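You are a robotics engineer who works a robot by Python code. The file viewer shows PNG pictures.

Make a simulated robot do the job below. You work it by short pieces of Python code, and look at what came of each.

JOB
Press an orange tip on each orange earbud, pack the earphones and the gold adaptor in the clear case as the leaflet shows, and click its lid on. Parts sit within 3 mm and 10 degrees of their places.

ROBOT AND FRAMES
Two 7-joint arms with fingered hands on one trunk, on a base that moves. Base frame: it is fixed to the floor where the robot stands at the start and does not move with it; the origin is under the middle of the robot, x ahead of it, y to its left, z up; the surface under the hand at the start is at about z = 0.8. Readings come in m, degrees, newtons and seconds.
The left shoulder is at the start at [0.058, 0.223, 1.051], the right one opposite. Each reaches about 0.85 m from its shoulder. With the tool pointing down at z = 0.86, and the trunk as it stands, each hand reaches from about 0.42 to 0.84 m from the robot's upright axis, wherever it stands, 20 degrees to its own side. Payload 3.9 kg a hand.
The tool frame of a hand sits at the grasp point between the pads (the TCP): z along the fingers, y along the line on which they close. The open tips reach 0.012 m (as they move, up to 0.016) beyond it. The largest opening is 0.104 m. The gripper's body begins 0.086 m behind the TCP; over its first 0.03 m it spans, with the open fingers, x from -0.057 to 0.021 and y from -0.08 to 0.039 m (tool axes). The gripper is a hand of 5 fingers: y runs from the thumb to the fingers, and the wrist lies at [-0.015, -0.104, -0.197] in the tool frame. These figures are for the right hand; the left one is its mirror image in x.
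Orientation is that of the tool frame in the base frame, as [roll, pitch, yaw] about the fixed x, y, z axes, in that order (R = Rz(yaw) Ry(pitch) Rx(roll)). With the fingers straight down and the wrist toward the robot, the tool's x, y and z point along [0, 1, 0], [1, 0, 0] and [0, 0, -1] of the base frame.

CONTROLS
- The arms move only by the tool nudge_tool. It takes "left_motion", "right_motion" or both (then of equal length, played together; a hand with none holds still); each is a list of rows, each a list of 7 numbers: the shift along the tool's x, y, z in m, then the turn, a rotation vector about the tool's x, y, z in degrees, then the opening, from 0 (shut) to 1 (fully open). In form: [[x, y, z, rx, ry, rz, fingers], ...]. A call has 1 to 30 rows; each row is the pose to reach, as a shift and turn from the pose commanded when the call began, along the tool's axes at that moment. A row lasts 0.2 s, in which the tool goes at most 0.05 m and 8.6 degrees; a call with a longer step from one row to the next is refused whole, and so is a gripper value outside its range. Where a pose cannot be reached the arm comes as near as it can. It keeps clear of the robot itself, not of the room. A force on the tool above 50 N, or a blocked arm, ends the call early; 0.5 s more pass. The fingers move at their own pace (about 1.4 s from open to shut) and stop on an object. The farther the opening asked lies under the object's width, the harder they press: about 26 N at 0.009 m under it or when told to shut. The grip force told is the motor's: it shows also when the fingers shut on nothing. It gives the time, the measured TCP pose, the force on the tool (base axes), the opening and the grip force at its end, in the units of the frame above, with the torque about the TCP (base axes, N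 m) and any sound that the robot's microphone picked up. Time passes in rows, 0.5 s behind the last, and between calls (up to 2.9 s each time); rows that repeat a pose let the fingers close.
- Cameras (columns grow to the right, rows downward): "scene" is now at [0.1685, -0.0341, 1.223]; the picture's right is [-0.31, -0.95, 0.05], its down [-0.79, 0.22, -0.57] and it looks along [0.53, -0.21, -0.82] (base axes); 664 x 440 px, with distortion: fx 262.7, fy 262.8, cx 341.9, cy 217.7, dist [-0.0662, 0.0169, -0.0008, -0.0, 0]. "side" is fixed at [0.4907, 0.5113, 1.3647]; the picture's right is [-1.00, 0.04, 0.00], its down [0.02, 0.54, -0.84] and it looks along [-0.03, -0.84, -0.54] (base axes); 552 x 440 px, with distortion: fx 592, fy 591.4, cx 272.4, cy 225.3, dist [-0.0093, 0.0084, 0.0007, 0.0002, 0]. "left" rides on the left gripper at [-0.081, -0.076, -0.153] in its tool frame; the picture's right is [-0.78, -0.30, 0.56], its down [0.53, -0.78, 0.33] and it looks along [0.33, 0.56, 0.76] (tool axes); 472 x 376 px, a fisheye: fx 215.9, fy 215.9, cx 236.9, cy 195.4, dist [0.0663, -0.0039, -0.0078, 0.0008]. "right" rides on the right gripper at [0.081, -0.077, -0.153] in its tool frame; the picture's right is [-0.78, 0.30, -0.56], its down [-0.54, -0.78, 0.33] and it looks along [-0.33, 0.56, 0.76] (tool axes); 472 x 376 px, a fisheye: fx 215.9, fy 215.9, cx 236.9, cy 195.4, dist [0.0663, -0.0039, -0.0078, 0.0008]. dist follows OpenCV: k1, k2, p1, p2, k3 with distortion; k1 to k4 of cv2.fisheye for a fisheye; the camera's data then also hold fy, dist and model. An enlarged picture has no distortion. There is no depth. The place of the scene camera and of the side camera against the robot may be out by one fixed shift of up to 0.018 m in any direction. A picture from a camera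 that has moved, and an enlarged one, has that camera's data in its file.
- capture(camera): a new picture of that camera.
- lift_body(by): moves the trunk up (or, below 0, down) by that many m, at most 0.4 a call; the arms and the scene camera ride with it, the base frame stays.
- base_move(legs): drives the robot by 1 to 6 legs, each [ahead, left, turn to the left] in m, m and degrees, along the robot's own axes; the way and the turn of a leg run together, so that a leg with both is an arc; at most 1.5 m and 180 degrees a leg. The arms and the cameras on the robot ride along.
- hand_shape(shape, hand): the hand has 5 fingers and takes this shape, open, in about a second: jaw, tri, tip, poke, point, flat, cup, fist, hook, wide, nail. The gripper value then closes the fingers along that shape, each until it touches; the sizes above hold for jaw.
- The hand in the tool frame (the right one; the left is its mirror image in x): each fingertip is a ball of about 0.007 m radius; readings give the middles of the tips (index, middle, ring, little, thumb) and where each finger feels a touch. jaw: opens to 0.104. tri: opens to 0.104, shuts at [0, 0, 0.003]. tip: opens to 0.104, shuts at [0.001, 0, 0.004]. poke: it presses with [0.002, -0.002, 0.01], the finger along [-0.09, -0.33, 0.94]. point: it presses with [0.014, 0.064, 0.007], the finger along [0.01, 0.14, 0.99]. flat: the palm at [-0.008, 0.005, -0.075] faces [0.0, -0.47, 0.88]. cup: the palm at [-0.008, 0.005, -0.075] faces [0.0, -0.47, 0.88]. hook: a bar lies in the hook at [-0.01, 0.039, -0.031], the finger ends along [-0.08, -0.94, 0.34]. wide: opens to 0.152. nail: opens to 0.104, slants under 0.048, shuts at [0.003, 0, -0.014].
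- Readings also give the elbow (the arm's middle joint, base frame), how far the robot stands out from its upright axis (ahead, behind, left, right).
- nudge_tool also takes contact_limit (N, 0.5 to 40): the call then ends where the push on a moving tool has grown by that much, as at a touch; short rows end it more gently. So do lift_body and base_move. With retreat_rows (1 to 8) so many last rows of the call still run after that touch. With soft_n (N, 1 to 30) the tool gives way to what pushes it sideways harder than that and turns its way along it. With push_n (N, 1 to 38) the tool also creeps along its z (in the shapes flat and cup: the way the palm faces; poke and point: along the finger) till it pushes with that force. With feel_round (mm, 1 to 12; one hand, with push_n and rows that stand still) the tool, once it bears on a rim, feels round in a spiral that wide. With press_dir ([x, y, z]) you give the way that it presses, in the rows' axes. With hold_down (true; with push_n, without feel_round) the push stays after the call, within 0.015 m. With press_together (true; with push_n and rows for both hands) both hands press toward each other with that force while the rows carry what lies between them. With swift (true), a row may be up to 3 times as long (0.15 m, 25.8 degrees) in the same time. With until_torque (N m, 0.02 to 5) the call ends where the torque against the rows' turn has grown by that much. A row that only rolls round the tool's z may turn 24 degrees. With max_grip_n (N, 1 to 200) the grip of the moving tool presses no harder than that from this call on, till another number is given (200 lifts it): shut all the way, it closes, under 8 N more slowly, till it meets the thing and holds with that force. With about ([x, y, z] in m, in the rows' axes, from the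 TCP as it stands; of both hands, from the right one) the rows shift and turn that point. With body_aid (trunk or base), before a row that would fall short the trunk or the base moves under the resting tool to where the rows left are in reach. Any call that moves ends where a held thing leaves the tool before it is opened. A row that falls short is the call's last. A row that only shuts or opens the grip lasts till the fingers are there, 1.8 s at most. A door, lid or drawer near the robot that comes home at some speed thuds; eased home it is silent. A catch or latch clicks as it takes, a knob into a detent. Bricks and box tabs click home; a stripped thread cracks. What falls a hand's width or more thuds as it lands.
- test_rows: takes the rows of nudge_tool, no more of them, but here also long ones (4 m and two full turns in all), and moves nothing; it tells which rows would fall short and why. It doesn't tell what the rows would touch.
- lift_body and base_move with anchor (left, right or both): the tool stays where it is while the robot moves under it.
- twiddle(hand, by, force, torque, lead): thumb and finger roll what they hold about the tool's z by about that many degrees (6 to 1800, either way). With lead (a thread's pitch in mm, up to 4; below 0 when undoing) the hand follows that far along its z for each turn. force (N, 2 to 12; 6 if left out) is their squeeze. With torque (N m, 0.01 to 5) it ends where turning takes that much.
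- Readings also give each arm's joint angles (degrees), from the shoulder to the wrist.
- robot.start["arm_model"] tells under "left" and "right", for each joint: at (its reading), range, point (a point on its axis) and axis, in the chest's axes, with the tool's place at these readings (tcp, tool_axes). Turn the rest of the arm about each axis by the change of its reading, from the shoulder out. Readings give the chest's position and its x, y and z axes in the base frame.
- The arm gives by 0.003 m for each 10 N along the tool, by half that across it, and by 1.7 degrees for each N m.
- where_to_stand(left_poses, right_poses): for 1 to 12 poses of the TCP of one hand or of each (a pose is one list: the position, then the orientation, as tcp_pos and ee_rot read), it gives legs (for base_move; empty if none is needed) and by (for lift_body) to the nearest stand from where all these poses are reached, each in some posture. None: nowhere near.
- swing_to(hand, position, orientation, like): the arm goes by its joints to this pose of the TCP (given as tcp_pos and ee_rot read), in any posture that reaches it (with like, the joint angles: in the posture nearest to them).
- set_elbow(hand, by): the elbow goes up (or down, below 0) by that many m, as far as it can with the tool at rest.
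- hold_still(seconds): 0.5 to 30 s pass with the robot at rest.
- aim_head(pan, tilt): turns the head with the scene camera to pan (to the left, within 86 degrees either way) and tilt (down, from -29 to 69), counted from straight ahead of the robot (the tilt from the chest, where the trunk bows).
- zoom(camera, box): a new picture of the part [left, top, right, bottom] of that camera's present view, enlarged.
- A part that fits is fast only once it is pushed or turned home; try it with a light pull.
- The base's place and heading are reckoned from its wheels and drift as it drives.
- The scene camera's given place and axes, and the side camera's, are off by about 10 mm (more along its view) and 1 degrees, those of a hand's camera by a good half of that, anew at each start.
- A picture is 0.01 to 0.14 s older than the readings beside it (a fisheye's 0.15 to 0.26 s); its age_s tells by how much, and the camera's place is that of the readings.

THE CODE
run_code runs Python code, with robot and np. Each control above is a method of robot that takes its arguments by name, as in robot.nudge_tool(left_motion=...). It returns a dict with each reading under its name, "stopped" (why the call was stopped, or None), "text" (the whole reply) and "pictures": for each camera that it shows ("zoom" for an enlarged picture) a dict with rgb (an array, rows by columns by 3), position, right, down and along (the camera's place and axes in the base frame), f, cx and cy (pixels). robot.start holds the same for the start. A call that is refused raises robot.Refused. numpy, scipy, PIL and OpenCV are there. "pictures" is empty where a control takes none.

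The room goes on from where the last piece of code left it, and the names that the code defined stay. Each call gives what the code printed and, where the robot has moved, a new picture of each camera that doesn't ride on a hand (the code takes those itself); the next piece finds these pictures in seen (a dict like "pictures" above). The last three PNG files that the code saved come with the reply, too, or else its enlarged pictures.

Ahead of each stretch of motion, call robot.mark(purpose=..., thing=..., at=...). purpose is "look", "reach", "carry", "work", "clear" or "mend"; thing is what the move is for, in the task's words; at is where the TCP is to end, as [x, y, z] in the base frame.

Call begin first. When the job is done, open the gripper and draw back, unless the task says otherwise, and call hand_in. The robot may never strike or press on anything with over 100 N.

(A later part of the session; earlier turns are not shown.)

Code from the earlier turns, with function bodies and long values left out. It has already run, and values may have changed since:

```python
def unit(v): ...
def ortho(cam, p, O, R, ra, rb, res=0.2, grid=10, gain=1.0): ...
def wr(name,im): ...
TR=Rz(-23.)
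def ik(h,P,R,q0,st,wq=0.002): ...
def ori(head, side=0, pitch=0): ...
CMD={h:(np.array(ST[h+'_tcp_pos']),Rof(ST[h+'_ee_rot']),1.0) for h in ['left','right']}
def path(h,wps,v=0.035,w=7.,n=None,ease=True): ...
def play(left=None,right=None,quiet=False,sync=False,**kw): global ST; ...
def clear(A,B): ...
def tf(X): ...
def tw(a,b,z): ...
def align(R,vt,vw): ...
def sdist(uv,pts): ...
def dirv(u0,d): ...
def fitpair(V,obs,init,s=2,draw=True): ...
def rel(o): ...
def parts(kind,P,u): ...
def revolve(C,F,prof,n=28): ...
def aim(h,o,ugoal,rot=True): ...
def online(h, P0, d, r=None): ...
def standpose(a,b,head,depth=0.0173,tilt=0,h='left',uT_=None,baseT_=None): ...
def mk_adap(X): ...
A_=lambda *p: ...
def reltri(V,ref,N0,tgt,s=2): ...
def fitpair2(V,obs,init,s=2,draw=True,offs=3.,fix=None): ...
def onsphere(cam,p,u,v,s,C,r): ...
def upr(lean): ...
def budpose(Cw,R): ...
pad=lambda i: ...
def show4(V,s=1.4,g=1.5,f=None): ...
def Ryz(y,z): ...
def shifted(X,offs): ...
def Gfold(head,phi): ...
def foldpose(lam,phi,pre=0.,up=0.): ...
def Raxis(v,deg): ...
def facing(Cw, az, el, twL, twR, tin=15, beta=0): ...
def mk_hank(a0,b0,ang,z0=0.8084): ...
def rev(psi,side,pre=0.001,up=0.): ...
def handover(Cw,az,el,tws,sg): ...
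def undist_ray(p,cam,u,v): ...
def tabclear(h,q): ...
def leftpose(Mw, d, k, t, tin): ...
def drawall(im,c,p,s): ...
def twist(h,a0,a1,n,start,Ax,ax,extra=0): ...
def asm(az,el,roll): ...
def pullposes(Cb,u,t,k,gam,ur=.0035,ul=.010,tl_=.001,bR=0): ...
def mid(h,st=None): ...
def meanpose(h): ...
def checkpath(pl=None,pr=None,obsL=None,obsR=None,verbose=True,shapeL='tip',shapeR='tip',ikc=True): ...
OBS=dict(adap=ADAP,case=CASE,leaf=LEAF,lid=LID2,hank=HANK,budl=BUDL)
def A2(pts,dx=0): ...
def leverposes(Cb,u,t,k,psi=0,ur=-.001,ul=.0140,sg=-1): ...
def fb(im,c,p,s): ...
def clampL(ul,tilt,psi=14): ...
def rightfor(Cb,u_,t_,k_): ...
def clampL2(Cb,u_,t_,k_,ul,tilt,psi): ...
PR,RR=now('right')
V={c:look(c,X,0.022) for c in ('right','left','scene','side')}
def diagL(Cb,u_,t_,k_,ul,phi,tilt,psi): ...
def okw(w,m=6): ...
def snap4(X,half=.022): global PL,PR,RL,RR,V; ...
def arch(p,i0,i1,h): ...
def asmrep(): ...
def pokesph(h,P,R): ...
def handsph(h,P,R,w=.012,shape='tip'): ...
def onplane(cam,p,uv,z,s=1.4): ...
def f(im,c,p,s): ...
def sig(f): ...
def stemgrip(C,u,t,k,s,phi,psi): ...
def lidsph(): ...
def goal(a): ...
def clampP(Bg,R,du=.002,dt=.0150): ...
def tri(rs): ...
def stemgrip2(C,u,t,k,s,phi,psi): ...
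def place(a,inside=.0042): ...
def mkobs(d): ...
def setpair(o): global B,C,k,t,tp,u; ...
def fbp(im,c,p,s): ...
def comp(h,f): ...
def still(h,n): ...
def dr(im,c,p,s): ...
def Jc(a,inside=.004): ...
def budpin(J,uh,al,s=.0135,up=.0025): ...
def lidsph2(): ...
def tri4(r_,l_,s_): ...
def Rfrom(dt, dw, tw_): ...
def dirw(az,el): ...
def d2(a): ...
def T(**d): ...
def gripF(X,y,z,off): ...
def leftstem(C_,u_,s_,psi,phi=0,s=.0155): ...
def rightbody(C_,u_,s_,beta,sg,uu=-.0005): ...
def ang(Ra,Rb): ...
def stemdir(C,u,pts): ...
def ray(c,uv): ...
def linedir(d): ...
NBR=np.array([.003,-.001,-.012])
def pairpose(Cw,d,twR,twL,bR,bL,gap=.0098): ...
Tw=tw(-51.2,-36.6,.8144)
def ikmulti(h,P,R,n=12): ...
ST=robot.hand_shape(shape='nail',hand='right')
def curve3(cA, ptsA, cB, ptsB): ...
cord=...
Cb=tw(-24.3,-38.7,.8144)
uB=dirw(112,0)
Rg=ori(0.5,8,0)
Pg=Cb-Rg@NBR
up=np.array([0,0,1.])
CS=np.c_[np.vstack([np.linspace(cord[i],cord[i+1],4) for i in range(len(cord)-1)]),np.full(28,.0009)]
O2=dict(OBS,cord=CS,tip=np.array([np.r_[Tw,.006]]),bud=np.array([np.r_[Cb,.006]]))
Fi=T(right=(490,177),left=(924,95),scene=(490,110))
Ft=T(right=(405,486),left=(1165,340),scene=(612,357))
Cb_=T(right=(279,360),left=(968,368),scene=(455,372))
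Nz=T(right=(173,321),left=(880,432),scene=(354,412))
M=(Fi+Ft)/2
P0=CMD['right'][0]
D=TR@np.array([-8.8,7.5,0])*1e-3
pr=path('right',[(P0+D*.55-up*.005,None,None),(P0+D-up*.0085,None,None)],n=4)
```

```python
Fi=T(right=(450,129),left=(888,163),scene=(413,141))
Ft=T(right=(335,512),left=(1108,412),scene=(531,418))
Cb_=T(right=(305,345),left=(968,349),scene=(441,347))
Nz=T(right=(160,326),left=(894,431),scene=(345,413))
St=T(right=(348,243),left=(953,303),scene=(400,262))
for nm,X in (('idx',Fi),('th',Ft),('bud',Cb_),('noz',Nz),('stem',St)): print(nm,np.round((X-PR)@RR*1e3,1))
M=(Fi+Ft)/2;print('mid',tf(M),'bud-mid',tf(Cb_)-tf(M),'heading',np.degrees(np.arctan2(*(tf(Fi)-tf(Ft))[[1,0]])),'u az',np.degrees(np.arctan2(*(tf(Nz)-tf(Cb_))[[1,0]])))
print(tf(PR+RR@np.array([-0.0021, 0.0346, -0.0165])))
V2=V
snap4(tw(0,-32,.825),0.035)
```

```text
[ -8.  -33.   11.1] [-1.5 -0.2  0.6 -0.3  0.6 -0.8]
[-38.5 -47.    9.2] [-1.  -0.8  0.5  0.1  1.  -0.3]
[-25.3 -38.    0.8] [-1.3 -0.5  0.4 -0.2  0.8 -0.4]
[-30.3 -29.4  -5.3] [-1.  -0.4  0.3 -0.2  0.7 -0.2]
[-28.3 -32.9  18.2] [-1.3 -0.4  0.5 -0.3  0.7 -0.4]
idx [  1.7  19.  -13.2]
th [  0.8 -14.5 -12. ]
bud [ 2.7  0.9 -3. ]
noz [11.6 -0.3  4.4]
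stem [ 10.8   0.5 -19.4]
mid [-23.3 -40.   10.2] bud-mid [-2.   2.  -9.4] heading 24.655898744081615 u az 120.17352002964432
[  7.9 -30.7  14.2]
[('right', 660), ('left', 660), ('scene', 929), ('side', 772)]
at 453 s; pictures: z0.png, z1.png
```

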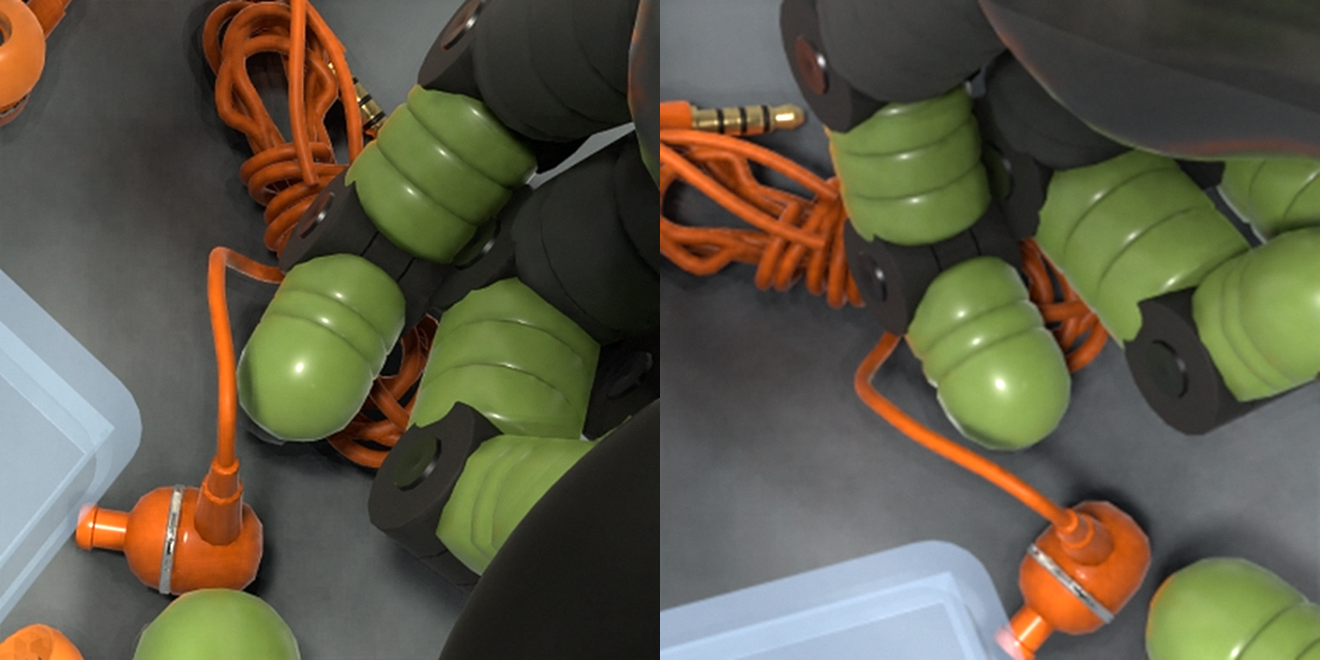

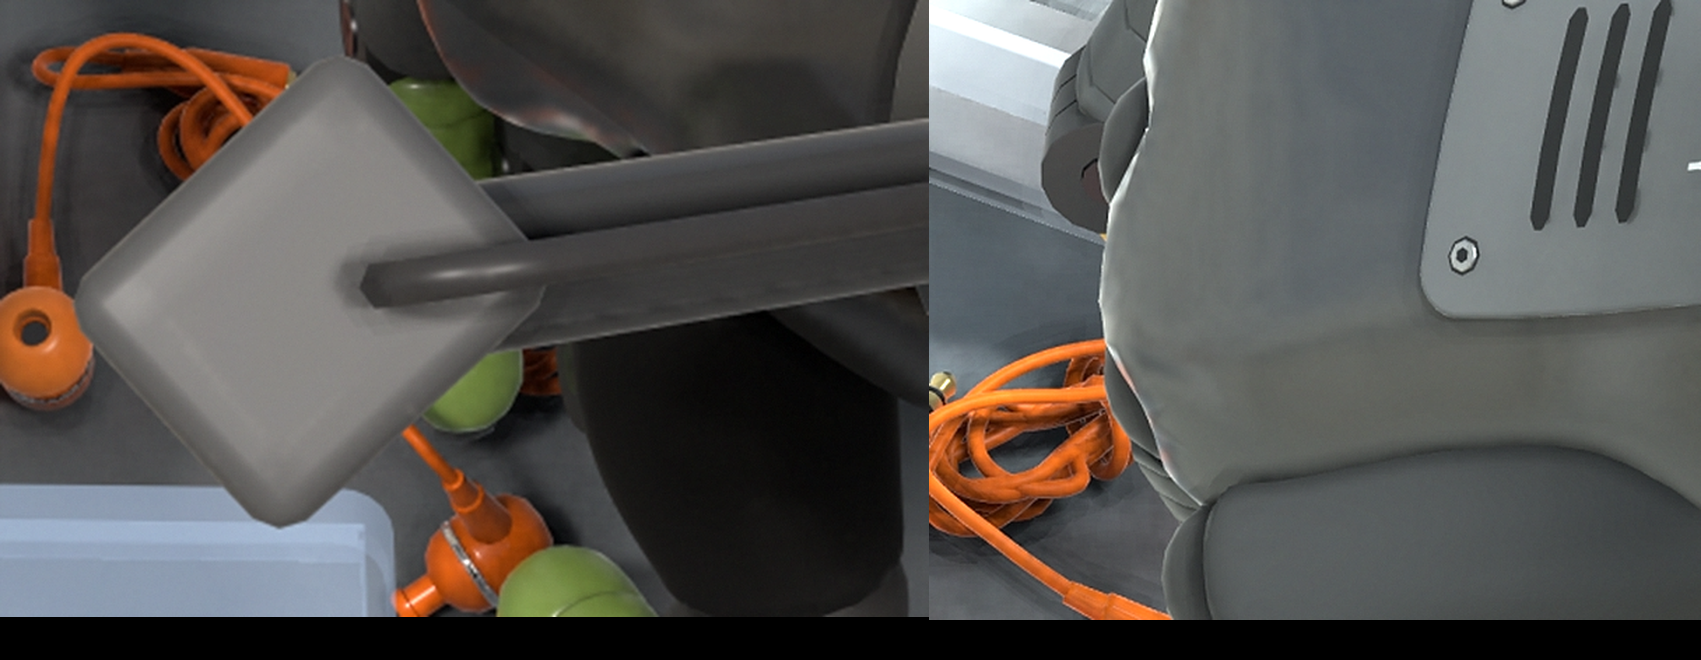

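```python
Cb=tw(-25.3,-38,.8144)
NB=np.array([.0012,.0012,-.009])
def joint(P,R,w): return tf(P+R@np.array([-.002,w/2+.0073+.0173,-.0165]))
nh=np.array([np.cos(np.radians(-23.6)),np.sin(np.radians(-23.6))])
print('now',(joint(PR,RR,.02)[:2]-[18.5,-25])@nh)
for hd in (3,7,11):
  for sd in (-6,0,5):
    R=ori(hd,sd,0);P=Cb-R@NB;q,e,er,m=ik('right',P,R,np.array(ST['right_joint angles']),ST)
    S=handsph('right',P,R,.0165,'nail');j=joint(P,R,.0165)
    print(hd,sd,round(m),j,round((j[:2]-[18.5,-25])@nh,1),{k:clear(S,o) for k,o in OBS.items() if k in('case','lid','hank')},'L',clear(S,handsph('left',*CMD['left'][:2],.03))[0])
```

```text
now -7.28821780512868
3 -6 8 [  4.2 -26.3   8.2] -12.6 {'case': (np.float64(12.8), 53, 9), 'lid': (np.float64(3.2), 15, 342), 'hank': (np.float64(6.4), 33, 12)} L 26.8
3 0 8 [  4.5 -27.    7.9] -12.0 {'case': (np.float64(8.8), 53, 9), 'lid': (np.float64(3.8), 15, 360), 'hank': (np.float64(4.9), 33, 12)} L 35.9
3 5 8 [  4.8 -27.6   7.6] -11.5 {'case': (np.float64(5.3), 53, 8), 'lid': (np.float64(4.2), 15, 360), 'hank': (np.float64(3.6), 33, 9)} L 41.6
7 -6 8 [  3.3 -24.3   8.2] -14.2 {'case': (np.float64(12.0), 53, 9), 'lid': (np.float64(4.2), 15, 360), 'hank': (np.float64(6.7), 33, 12)} L 26.2
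7 0 8 [  3.7 -24.9   7.9] -13.6 {'case': (np.float64(7.4), 53, 9), 'lid': (np.float64(4.6), 0, 396), 'hank': (np.float64(5.1), 33, 12)} L 33.6
7 5 9 [  4.  -25.5   7.6] -13.1 {'case': (np.float64(3.9), 53, 9), 'lid': (np.float64(4.7), 0, 396), 'hank': (np.float64(3.7), 33, 12)} L 39.4
11 -6 8 [  2.3 -22.3   8.2] -15.9 {'case': (np.float64(11.7), 53, 9), 'lid': (np.float64(3.8), 0, 396), 'hank': (np.float64(7.0), 33, 15)} L 24.3
11 0 9 [  2.7 -23.    7.9] -15.3 {'case': (np.float64(6.7), 53, 9), 'lid': (np.float64(4.1), 0, 396), 'hank': (np.float64(5.4), 33, 15)} L 31.4
11 5 9 [  3.1 -23.5   7.6] -14.7 {'case': (np.float64(2.7), 53, 9), 'lid': (np.float64(4.3), 0, 396), 'hank': (np.float64(3.9), 33, 12)} L 37.2
at 453 s; pictures: none, as the robot has not moved
```

```python
Rg=ori(6,4,0);NB=np.array([.0014,.0026,-.009]);Pg=Cb-Rg@NB
print(tf(Pg),tf(CMD['right'][0]))
P0=CMD['right'][0]
pr=path('right',[(P0*.7+Pg*.3+up*(.0015+.3*(P0-Pg)[2]),None,.16),(np.r_[Pg[:2],P0[2]+.0005],Rg,.16),(Pg+up*.002,Rg,.16)],n=6)
play(right=pr+[pr[-1]],contact_limit=6)
r=play(right=still('right',5),push_n=3,sync=True)
snap4(Cb+up*.004,0.026)
```

```text
[-27.2 -39.9  -8.7] [-25.5 -39.8  -3.5]
right [ 0.433  -0.1698  0.8095] [179.6  -4.1  96. ] dev mm [0. 0. 0.] deg 0.0 F [0.2, -0.2, 2.1] w 0.0165 g 0.0
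    q [ 60  54 -54 136  43 -87  64] idx [0.0038, 0.0162, -0.0141] th [0.0031, -0.0173, -0.0147]
  > right_touch: [[-0.0028, 0.0339, -0.016], -, -, -, -]
  > right joints allow a turn about the tool's z of: [90.0, -230.0]
  > stopped in row 7 (right hand): the force on the tool changed by as much as was asked; the commanded pose now lies on the row's line, as far along as the tool got
STOPPED stopped in row 7 (right hand): the force on the tool changed by as much as was asked; the commanded pose now lies on the row's line, as far along as the tool got
right [ 0.433  -0.1702  0.8094] [179.6  -4.1  96.1] dev mm [0. 0. 0.] deg 0.0 F [-0.3, -0.3, 3.2] w 0.0171 g 0.1
    q [ 60  55 -54 136  43 -87  64] idx [0.0038, 0.0162, -0.0141] th [0.0031, -0.0173, -0.0147]
  > left_mean force: [0.18, -0.04, -0.22]
  > right_mean force: [-0.04, -0.2, 2.52]
  > right_touch: [[-0.0018, 0.0341, -0.0146], -, -, -, -]
  > right joints allow a turn about the tool's z of: [90.0, -220.0]
[('right', 660), ('left', 660), ('scene', 929), ('side', 772)]
at 456 s; pictures: scene, side, z0.png, z1.png
```

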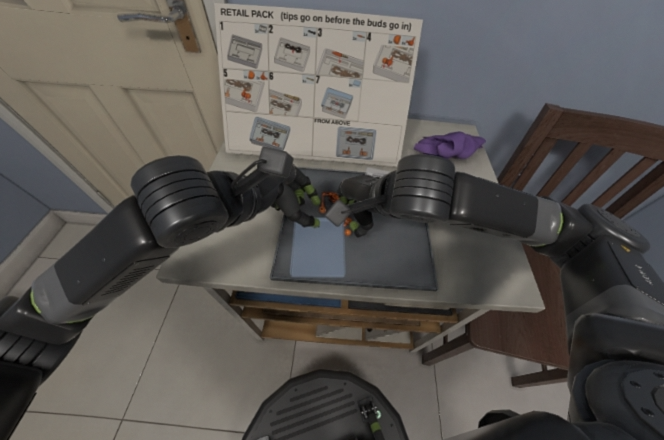

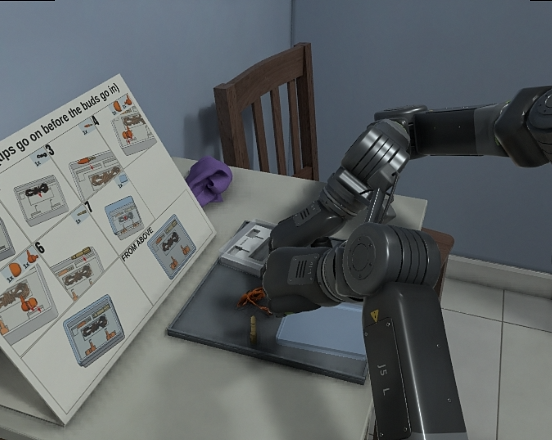

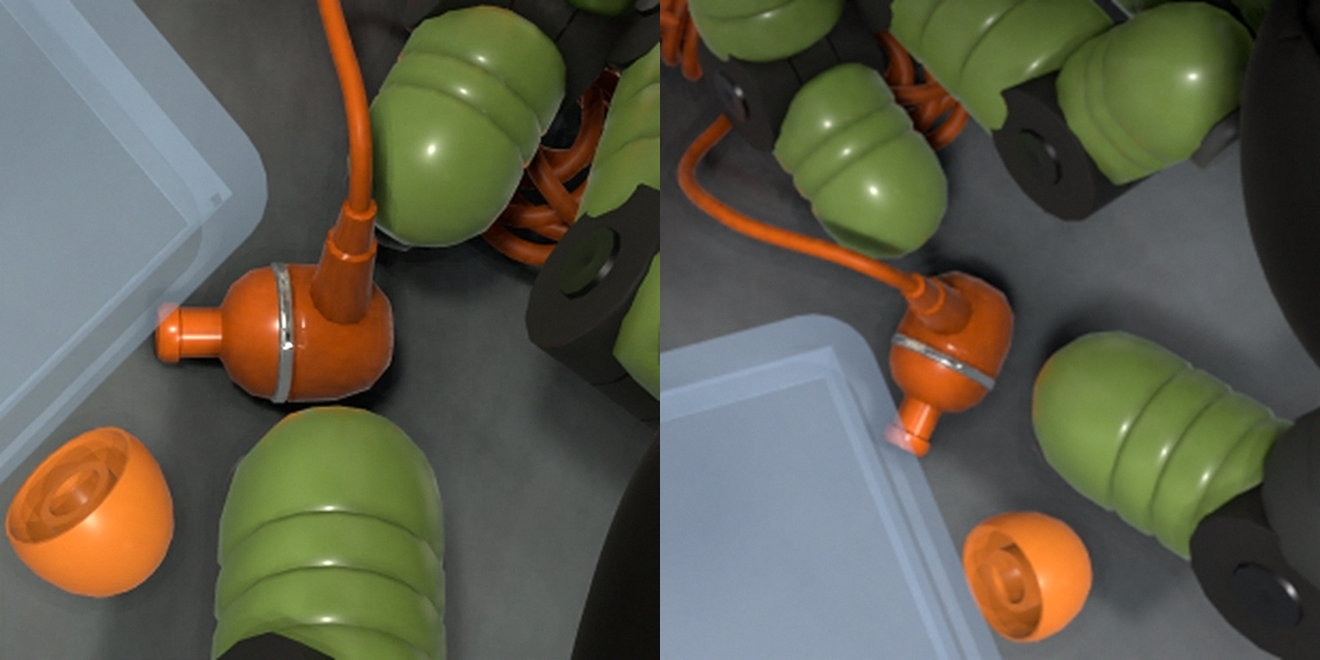

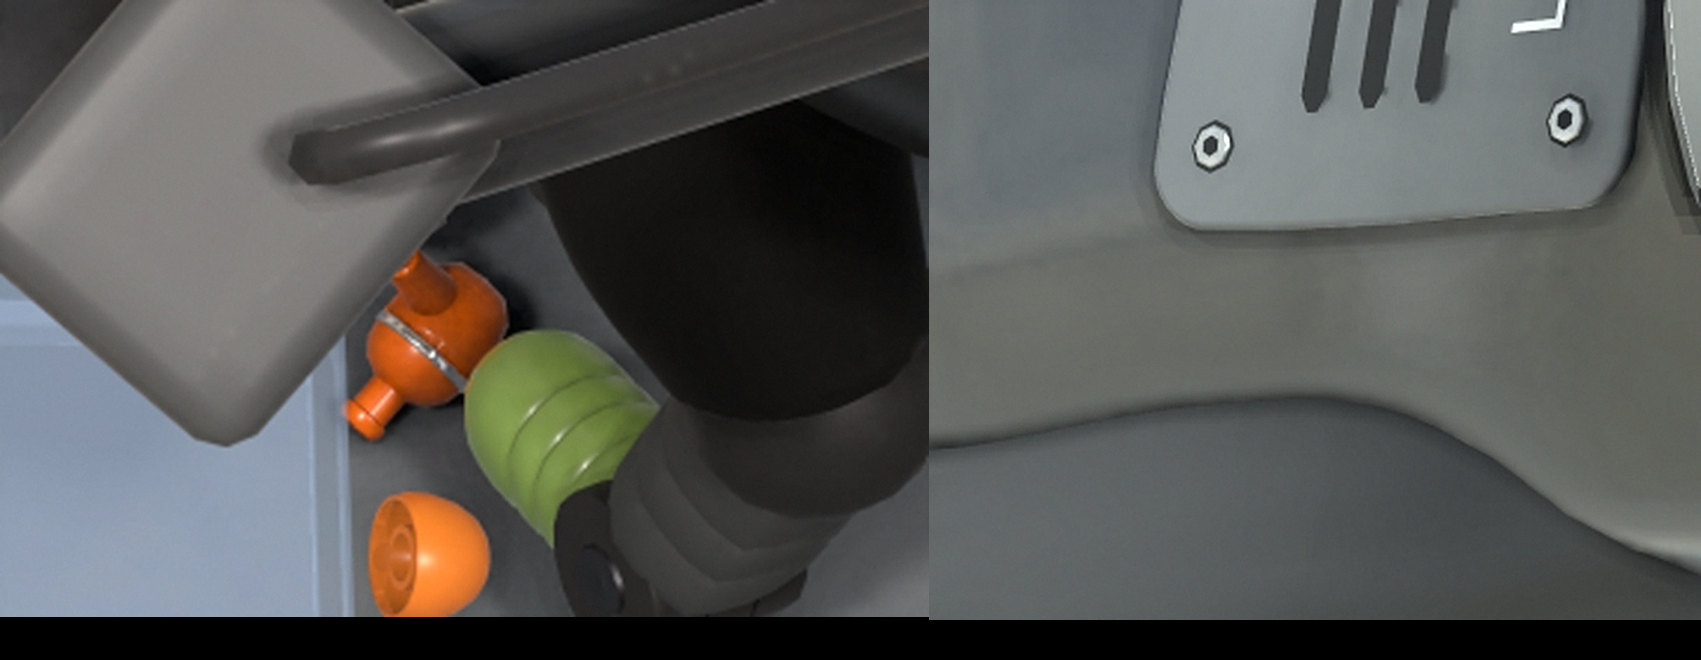

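```python
Fi=T(right=(440,162),left=(881,192))
Ft=T(right=(333,512),left=(1110,405),scene=(543,408))
Cb_=T(right=(305,333),left=(952,342),scene=(437,332))
Nz=T(right=(163,333),left=(908,445),scene=(362,425))
St=T(right=(360,207),left=(912,283))
for nm,X in (('idx',Fi),('th',Ft),('bud',Cb_),('noz',Nz),('stem',St)): print(nm,np.round((X-PR)@RR*1e3,1))
M=(Fi+Ft)/2;print('mid',tf(M),'bud-mid',tf(Cb_)-tf(M),'heading',np.degrees(np.arctan2(*(tf(Fi)-tf(Ft))[[1,0]])),'u az',np.degrees(np.arctan2(*(tf(Nz)-tf(Cb_))[[1,0]])))
print(tf(PR+RR@np.array([-0.0018, 0.0341, -0.0146])))
V2=V
snap4(tw(5,-25,.82),0.05)
ims=[ortho(c,V[c],tw(0,0,.8145),TR,(-65,65),(-70,40),res=.2,gain=1.4) for c in ('right','scene','left')]
wr('z1.png',np.hstack(ims))
```

```text
[-10.5 -31.9   9.2] [-1.1 -0.3  0.8 -0.8]
[-38.5 -47.1   9. ] [-0.8 -1.2  0.4  0.2  1.1 -0.2]
[-24.7 -36.5   0. ] [-1.  -0.9  0.5 -0.1  0.9 -0.2]
[-32.9 -30.1  -5.1] [-0.9 -0.6  0.3 -0.1  0.8 -0.3]
[-23.7 -30.7  13.6] [-0.8 -0.2  0.5 -0.6]
idx [  1.   18.2 -13.1]
th [  1.4 -13.7 -13.2]
bud [ 3.3  3.4 -3.8]
noz [12.5 -0.7  1.9]
stem [  8.8   7.3 -17. ]
mid [-24.5 -39.5   9.1] bud-mid [-0.2  3.  -9.1] heading 28.49563861824499 u az 142.02839623894963
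[  4.8 -26.7  10.7]
[('right', 660), ('left', 660), ('scene', 929), ('side', 772)]
at 456 s; pictures: z0.png, z1.png
```

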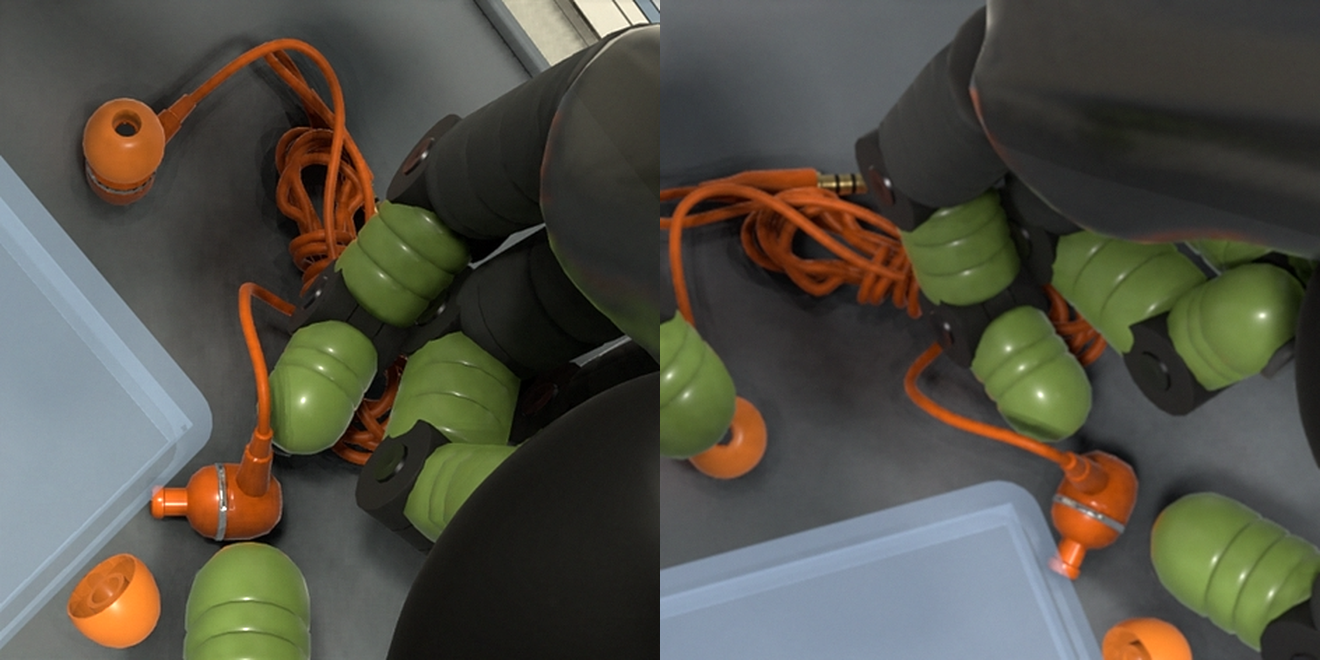

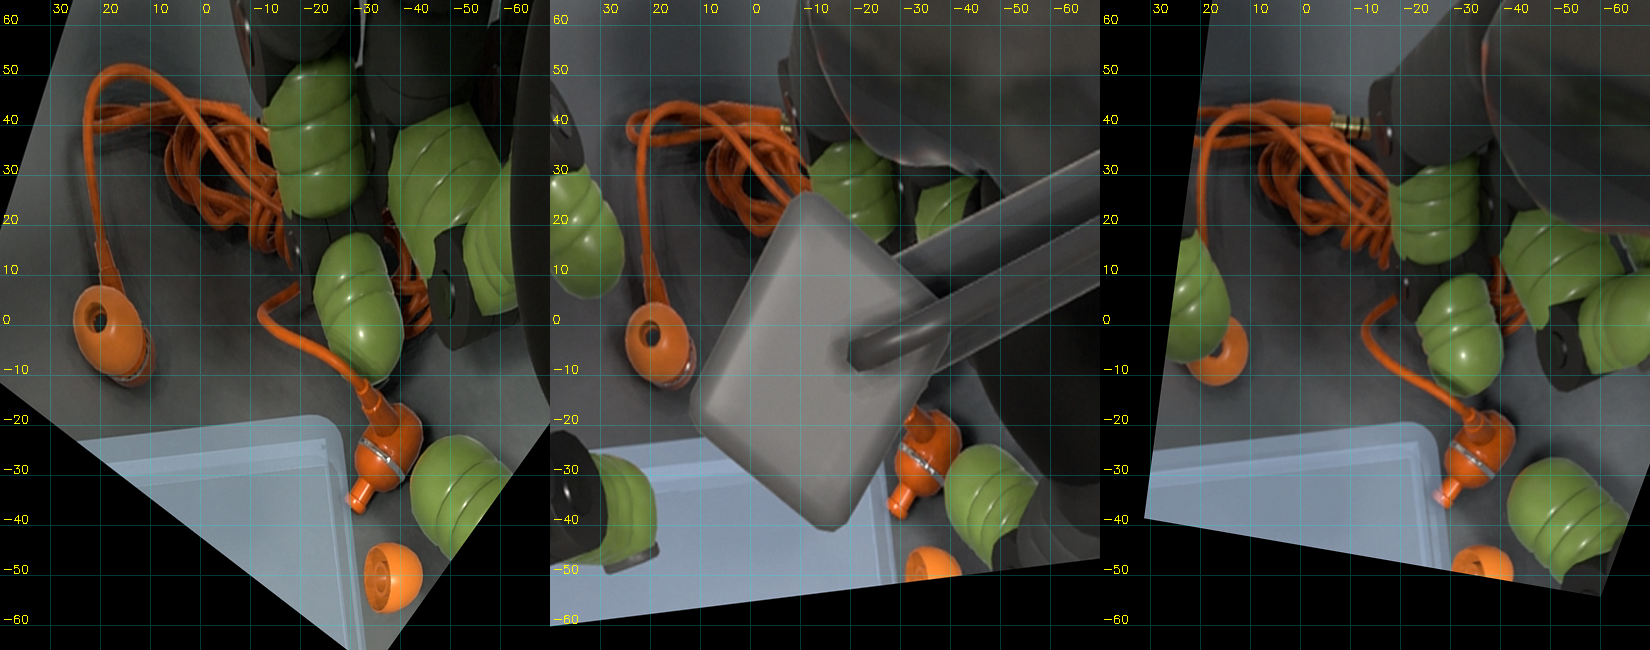

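```python
robot.mark(purpose='mend',thing='hank, slid out of the way of the finger',at=Pg.tolist())
P0,R0c,_=CMD['right']
Rg=ori(2,6,0)
Pd=P0-R0c[:,0]*np.array([1,1,0])*.003
pr=path('right',[(Pd,R0c,.385)],n=6)
play(right=pr,push_n=2.5,sync=True)
snap4(tw(5,-25,.82),0.05)
ims=[ortho(c,V[c],tw(0,0,.8145),TR,(-65,65),(-70,40),res=.2,gain=1.4) for c in ('right','scene','left')]
wr('z1.png',np.hstack(ims))
```

```text
right [ 0.4331 -0.1728  0.8073] [179.7  -4.1  96.1] dev mm [0. 0. 0.] deg 0.0 F [0.1, -0.6, 0.6] w 0.043 g 0.1
    q [ 59  55 -54 136  43 -86  63] idx [0.0009, 0.0287, -0.0135] th [0.0014, -0.0284, -0.0156]
  > right joints allow a turn about the tool's z of: [100.0, -220.0]
[('right', 660), ('left', 660), ('scene', 929), ('side', 772)]
at 459 s; pictures: scene, side, z0.png, z1.png
```

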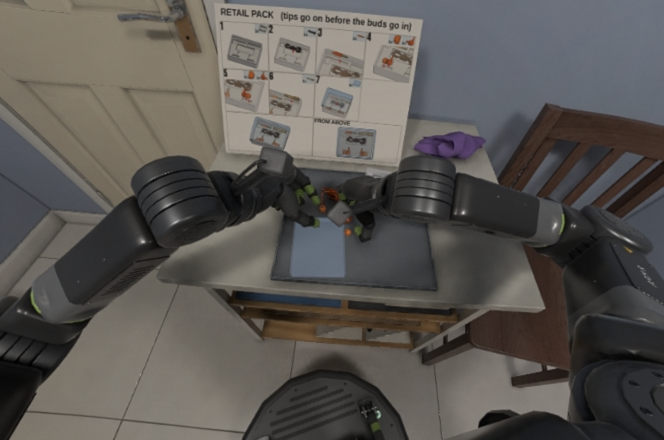

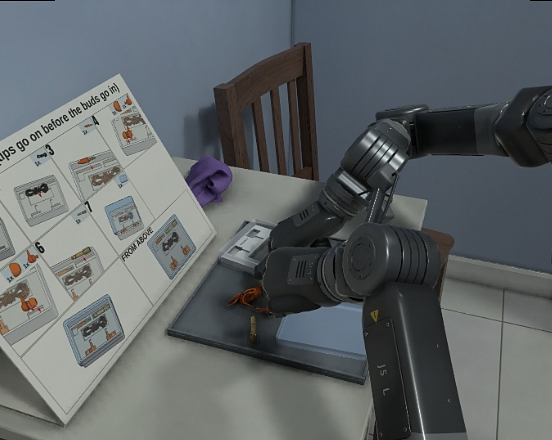

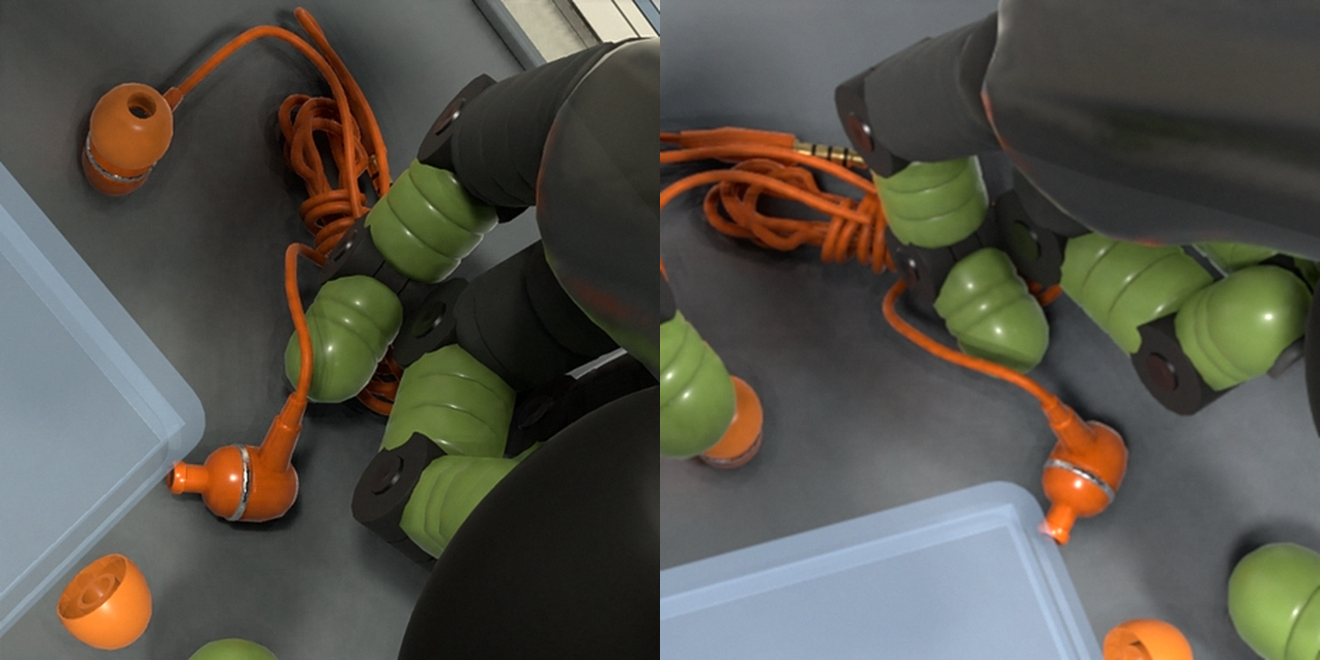

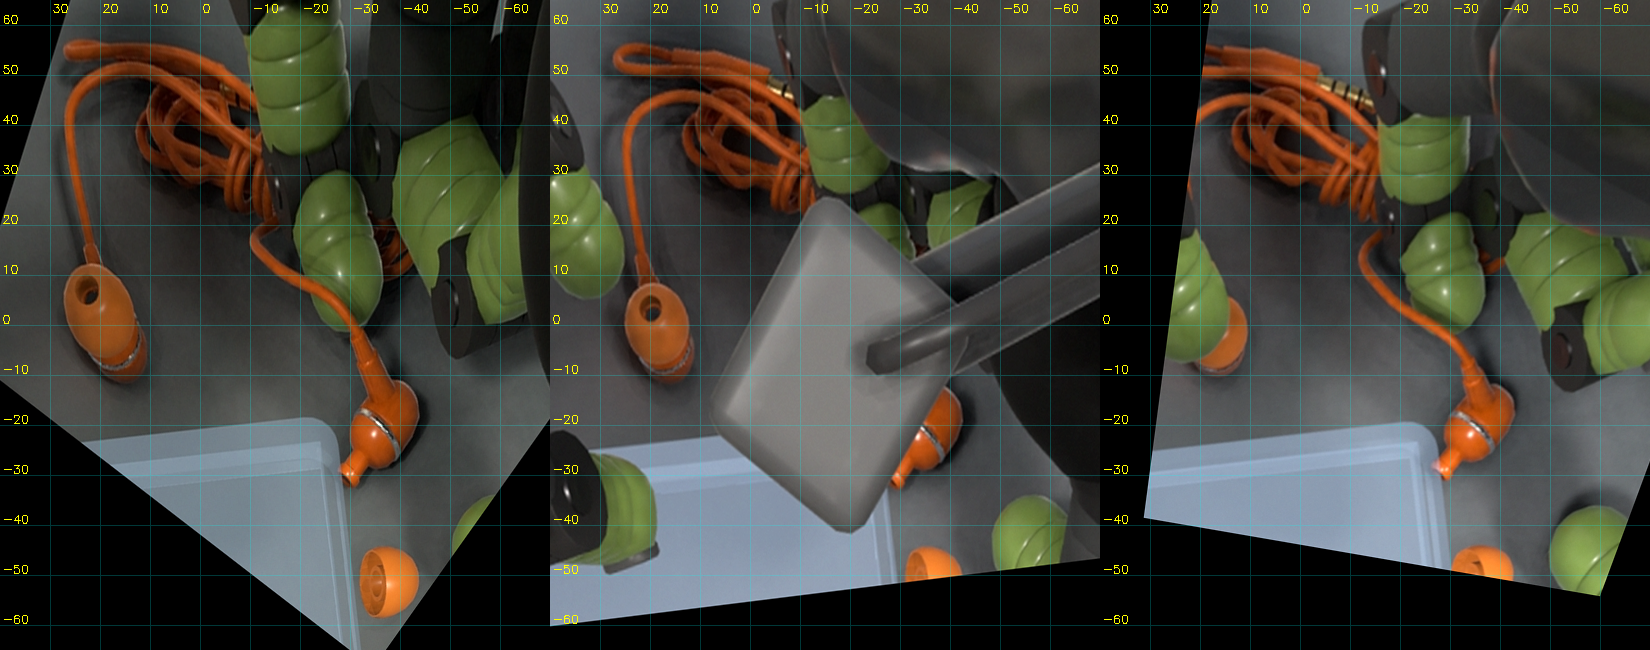

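```python
P0,R0c,_=CMD['right']
Rg=ori(4,6,0)
Pd=P0+up*.008+TR@np.array([.005,-.002,0])
pr=path('right',[(P0+up*.007,None,.385),(Pd,Rg,.25)],n=6)
play(right=pr+[pr[-1]]*2)
snap4(tw(-5,-30,.82),0.036)
ims=[ortho(c,V[c],tw(0,0,.8145),TR,(-65,65),(-70,40),res=.2,gain=1.4) for c in ('right','scene','left')]
wr('z2.png',np.hstack(ims))
```

```text
right [ 0.4369 -0.1776  0.8151] [179.8  -5.9  94. ] dev mm [-0.  -1.  -0.2] deg 0.2 F [-0.2, -0.6, -0.3] w 0.0254 g 0.0
    q [ 59  56 -52 136  45 -86  64] idx [0.0023, 0.0201, -0.0128] th [0.0021, -0.0211, -0.015]
  > left_mean force: [-0.15, -0.15, -0.15]
  > right_mean force: [-0.28, 0.21, -0.05]
  > right joints allow a turn about the tool's z of: [100.0, -230.0]
[('right', 660), ('left', 660), ('scene', 929), ('side', 772)]
at 461 s; pictures: scene, side, z0.png, z1.png, z2.png
```

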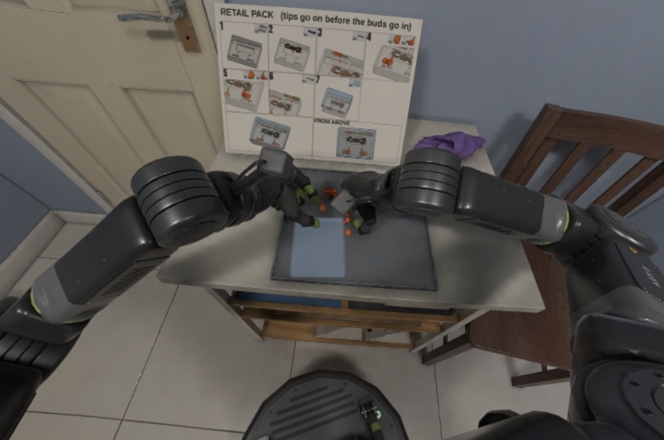

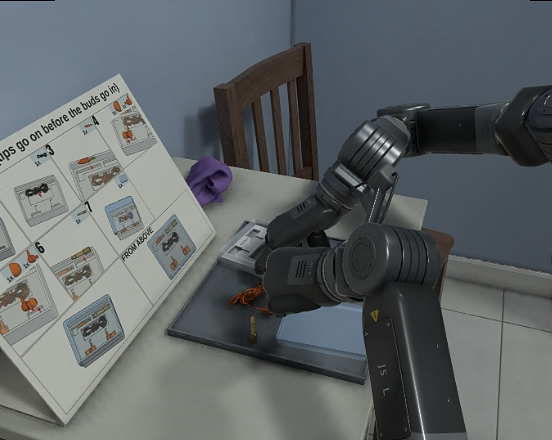

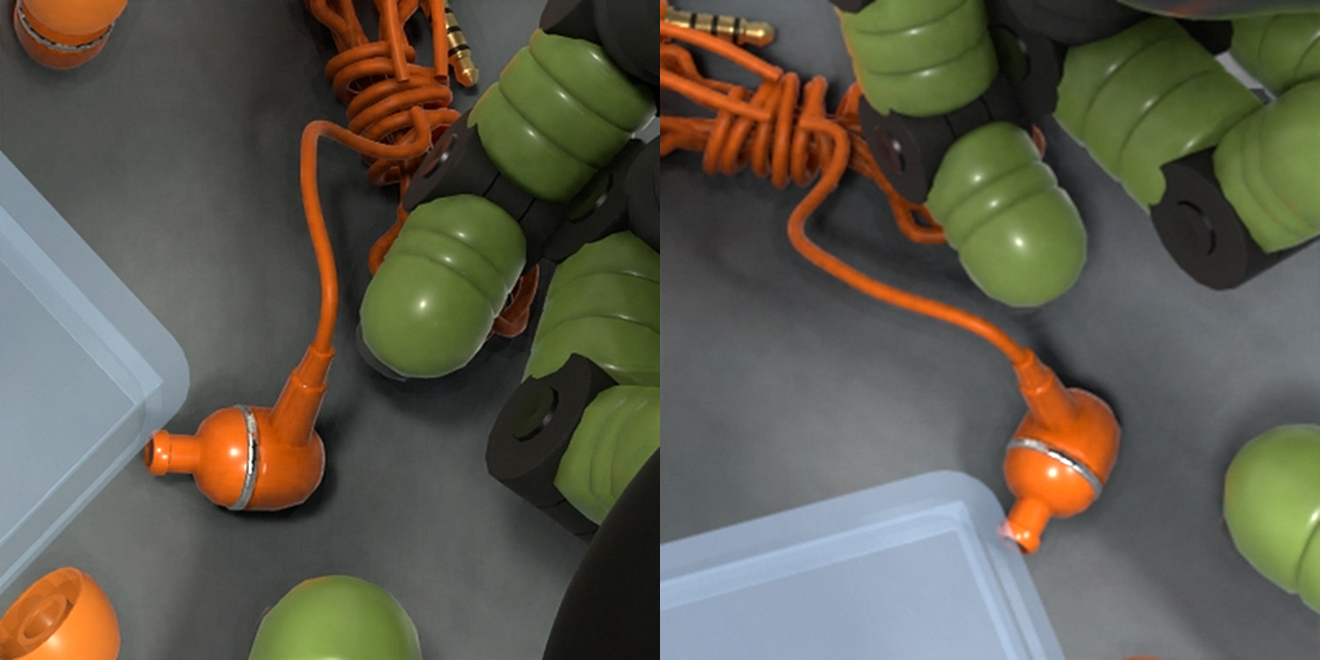

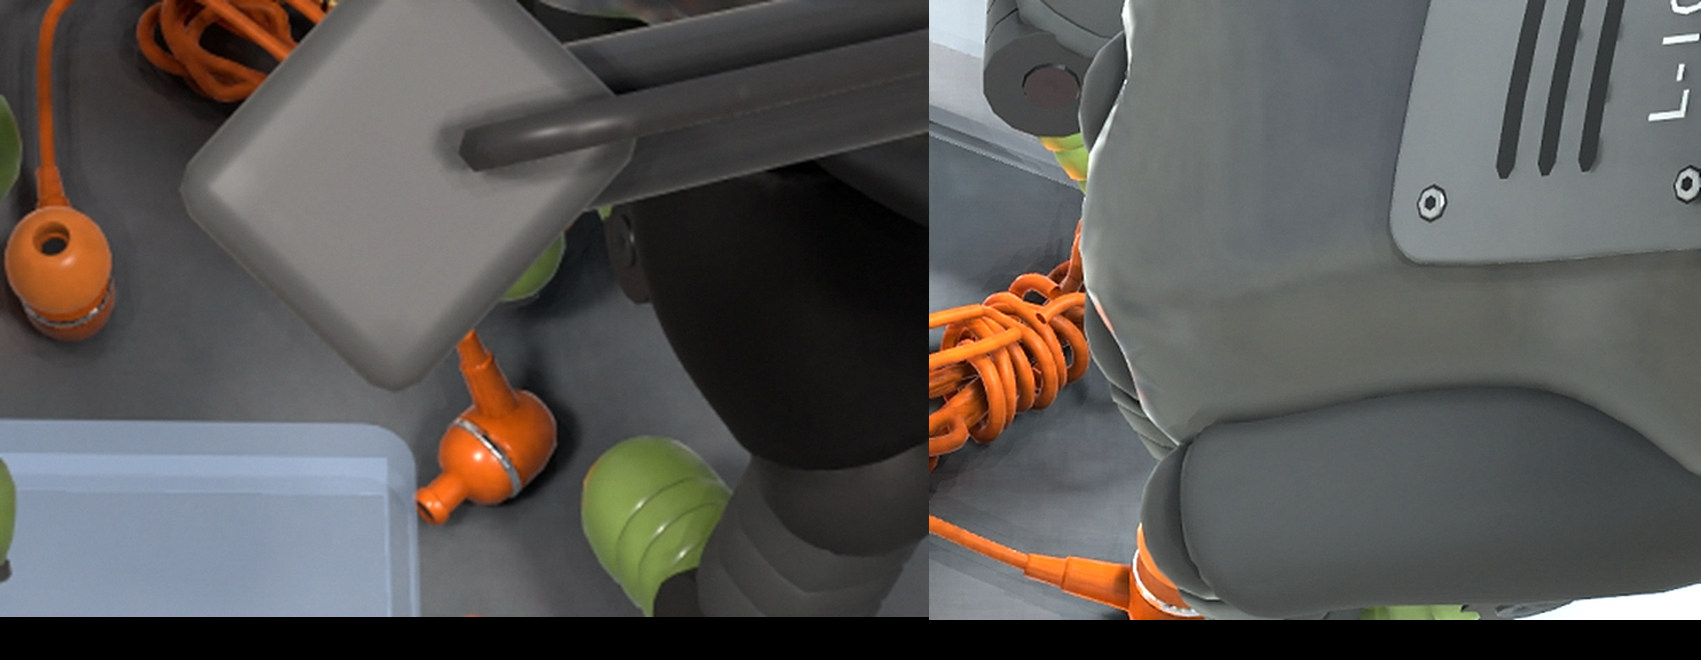

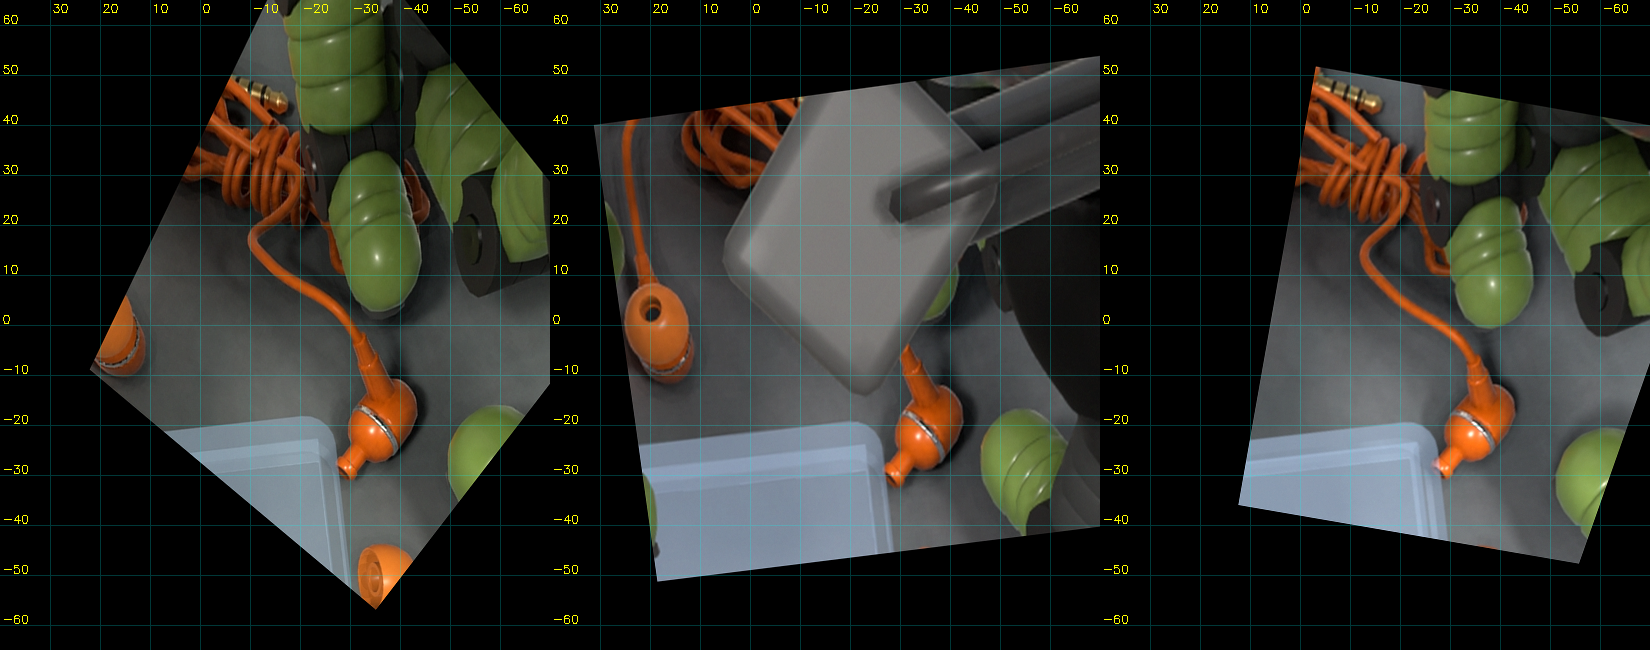

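```python
Fi=T(right=(424,314),left=(1026,247))
Cb_=T(right=(259,459),left=(1063,452),scene=(497,446))
Nz=T(right=(151,455),left=(1019,543),scene=(428,509))
St=T(right=(321,352),left=(1024,359),scene=(468,339))
u_=unit(Nz-Cb_);s_=unit(St-(Cb_-u_*.002))
print('u',TR.T@u_,np.linalg.norm(Nz-Cb_),'s',TR.T@s_,np.linalg.norm(St-Cb_),u_@s_,'n',TR.T@np.cross(s_,u_))
cord=curve3('right',[(324,340),(328,300),(322,255),(310,210),(307,165),(318,128),(350,137),(390,152),(420,146)],'left',[(1024,359),(1000,338),(965,318),(920,302),(870,284),(825,262),(798,238),(803,213),(828,185),(840,160),(838,132)])
for nm,X in (('idx',Fi),('bud',Cb_),('noz',Nz),('stem',St)): print(nm,np.round((X-PR)@RR*1e3,1))
```

```text
[ -2.  -34.6  16.8] [-0.5 -0.   0.3 -0.4]
[-19.  -36.2  -0.4] [-0.7 -0.   0.   0.   0.5 -0.5]
[-28.3 -28.7  -2. ] [-0.3 -0.1 -0.1  0.1  0.4 -0.3]
[-14.6 -31.   14.1] [-0.6  0.3  0.   0.   0.2 -0.7]
u [-0.772   0.622  -0.1305] 0.011993714371921463 s [0.1802 0.4028 0.8974] 0.016077374302484182 -0.005628170831024941 n [-0.6108 -0.6693  0.423 ]
[ -8.8 -30.6   9.5] 2.7
[-16.  -27.1  23.3] 6.4
[-23.7 -23.2  36. ] 0.5
[ -9.  -18.7  21.3] 0.1
[-13.2 -15.3  30. ] 0.1
[-29.5 -14.8  52.5] 0.2
[ 12.4 -14.3   9.8] 0.5
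[ 18.3 -18.4   7.3] 0.2
[ 23.9 -19.9   6.3] 2.9
idx [  1.5  19.8 -14.8]
bud [6.  3.8 2.9]
noz [16.7 -1.1  5.5]
stem [ 10.1  10.2 -11.3]
at 461 s; pictures: none, as the robot has not moved
```

```python
robot.mark(purpose='reach',thing='right earbud',at=Pg.tolist())
Cb=tw(-19,-36.2,.8144)
Rg=ori(10,6,0);NB=np.array([.0015,.0035,-.0095]);Pg=Cb-Rg@NB
xh=unit(Rg[:,0]*[1,1,0])
print(tf(Pg),tf(CMD['right'][0]))
S=handsph('right',Pg,Rg,.017,'nail');print({k:clear(S,o) for k,o in OBS.items() if k in('case','lid')})
pr=path('right',[(Pg-xh*.0065+up*.0055,Rg,.175),(Pg+up*.003,Rg,.165)],n=6)
play(right=pr+[pr[-1]]*2,contact_limit=5)
snap4(Cb+up*.004,0.026)
```

```text
[-21.7 -38.5  -9.2] [-20.1 -43.1   1.3]
{'case': (np.float64(-1.2), 53, 9), 'lid': (np.float64(5.6), 15, 378)}
right [ 0.4361 -0.173   0.8072] [-180.   -6.  100.] dev mm [-1.2 -1.2 -0.6] deg 0.0 F [0.4, 0.2, -0.1] w 0.0167 g 0.0
    q [ 58  57 -52 134  47 -81  58] idx [0.0032, 0.0156, -0.0131] th [0.0031, -0.0163, -0.0145]
  > left_mean force: [-0.27, -0.62, -0.06]
  > right_mean force: [-0.07, 0.0, 0.26]
  > right joints allow a turn about the tool's z of: [100.0, -230.0]
[('right', 660), ('left', 660), ('scene', 929), ('side', 772)]
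at 463 s; pictures: scene, side, z0.png, z1.png
```

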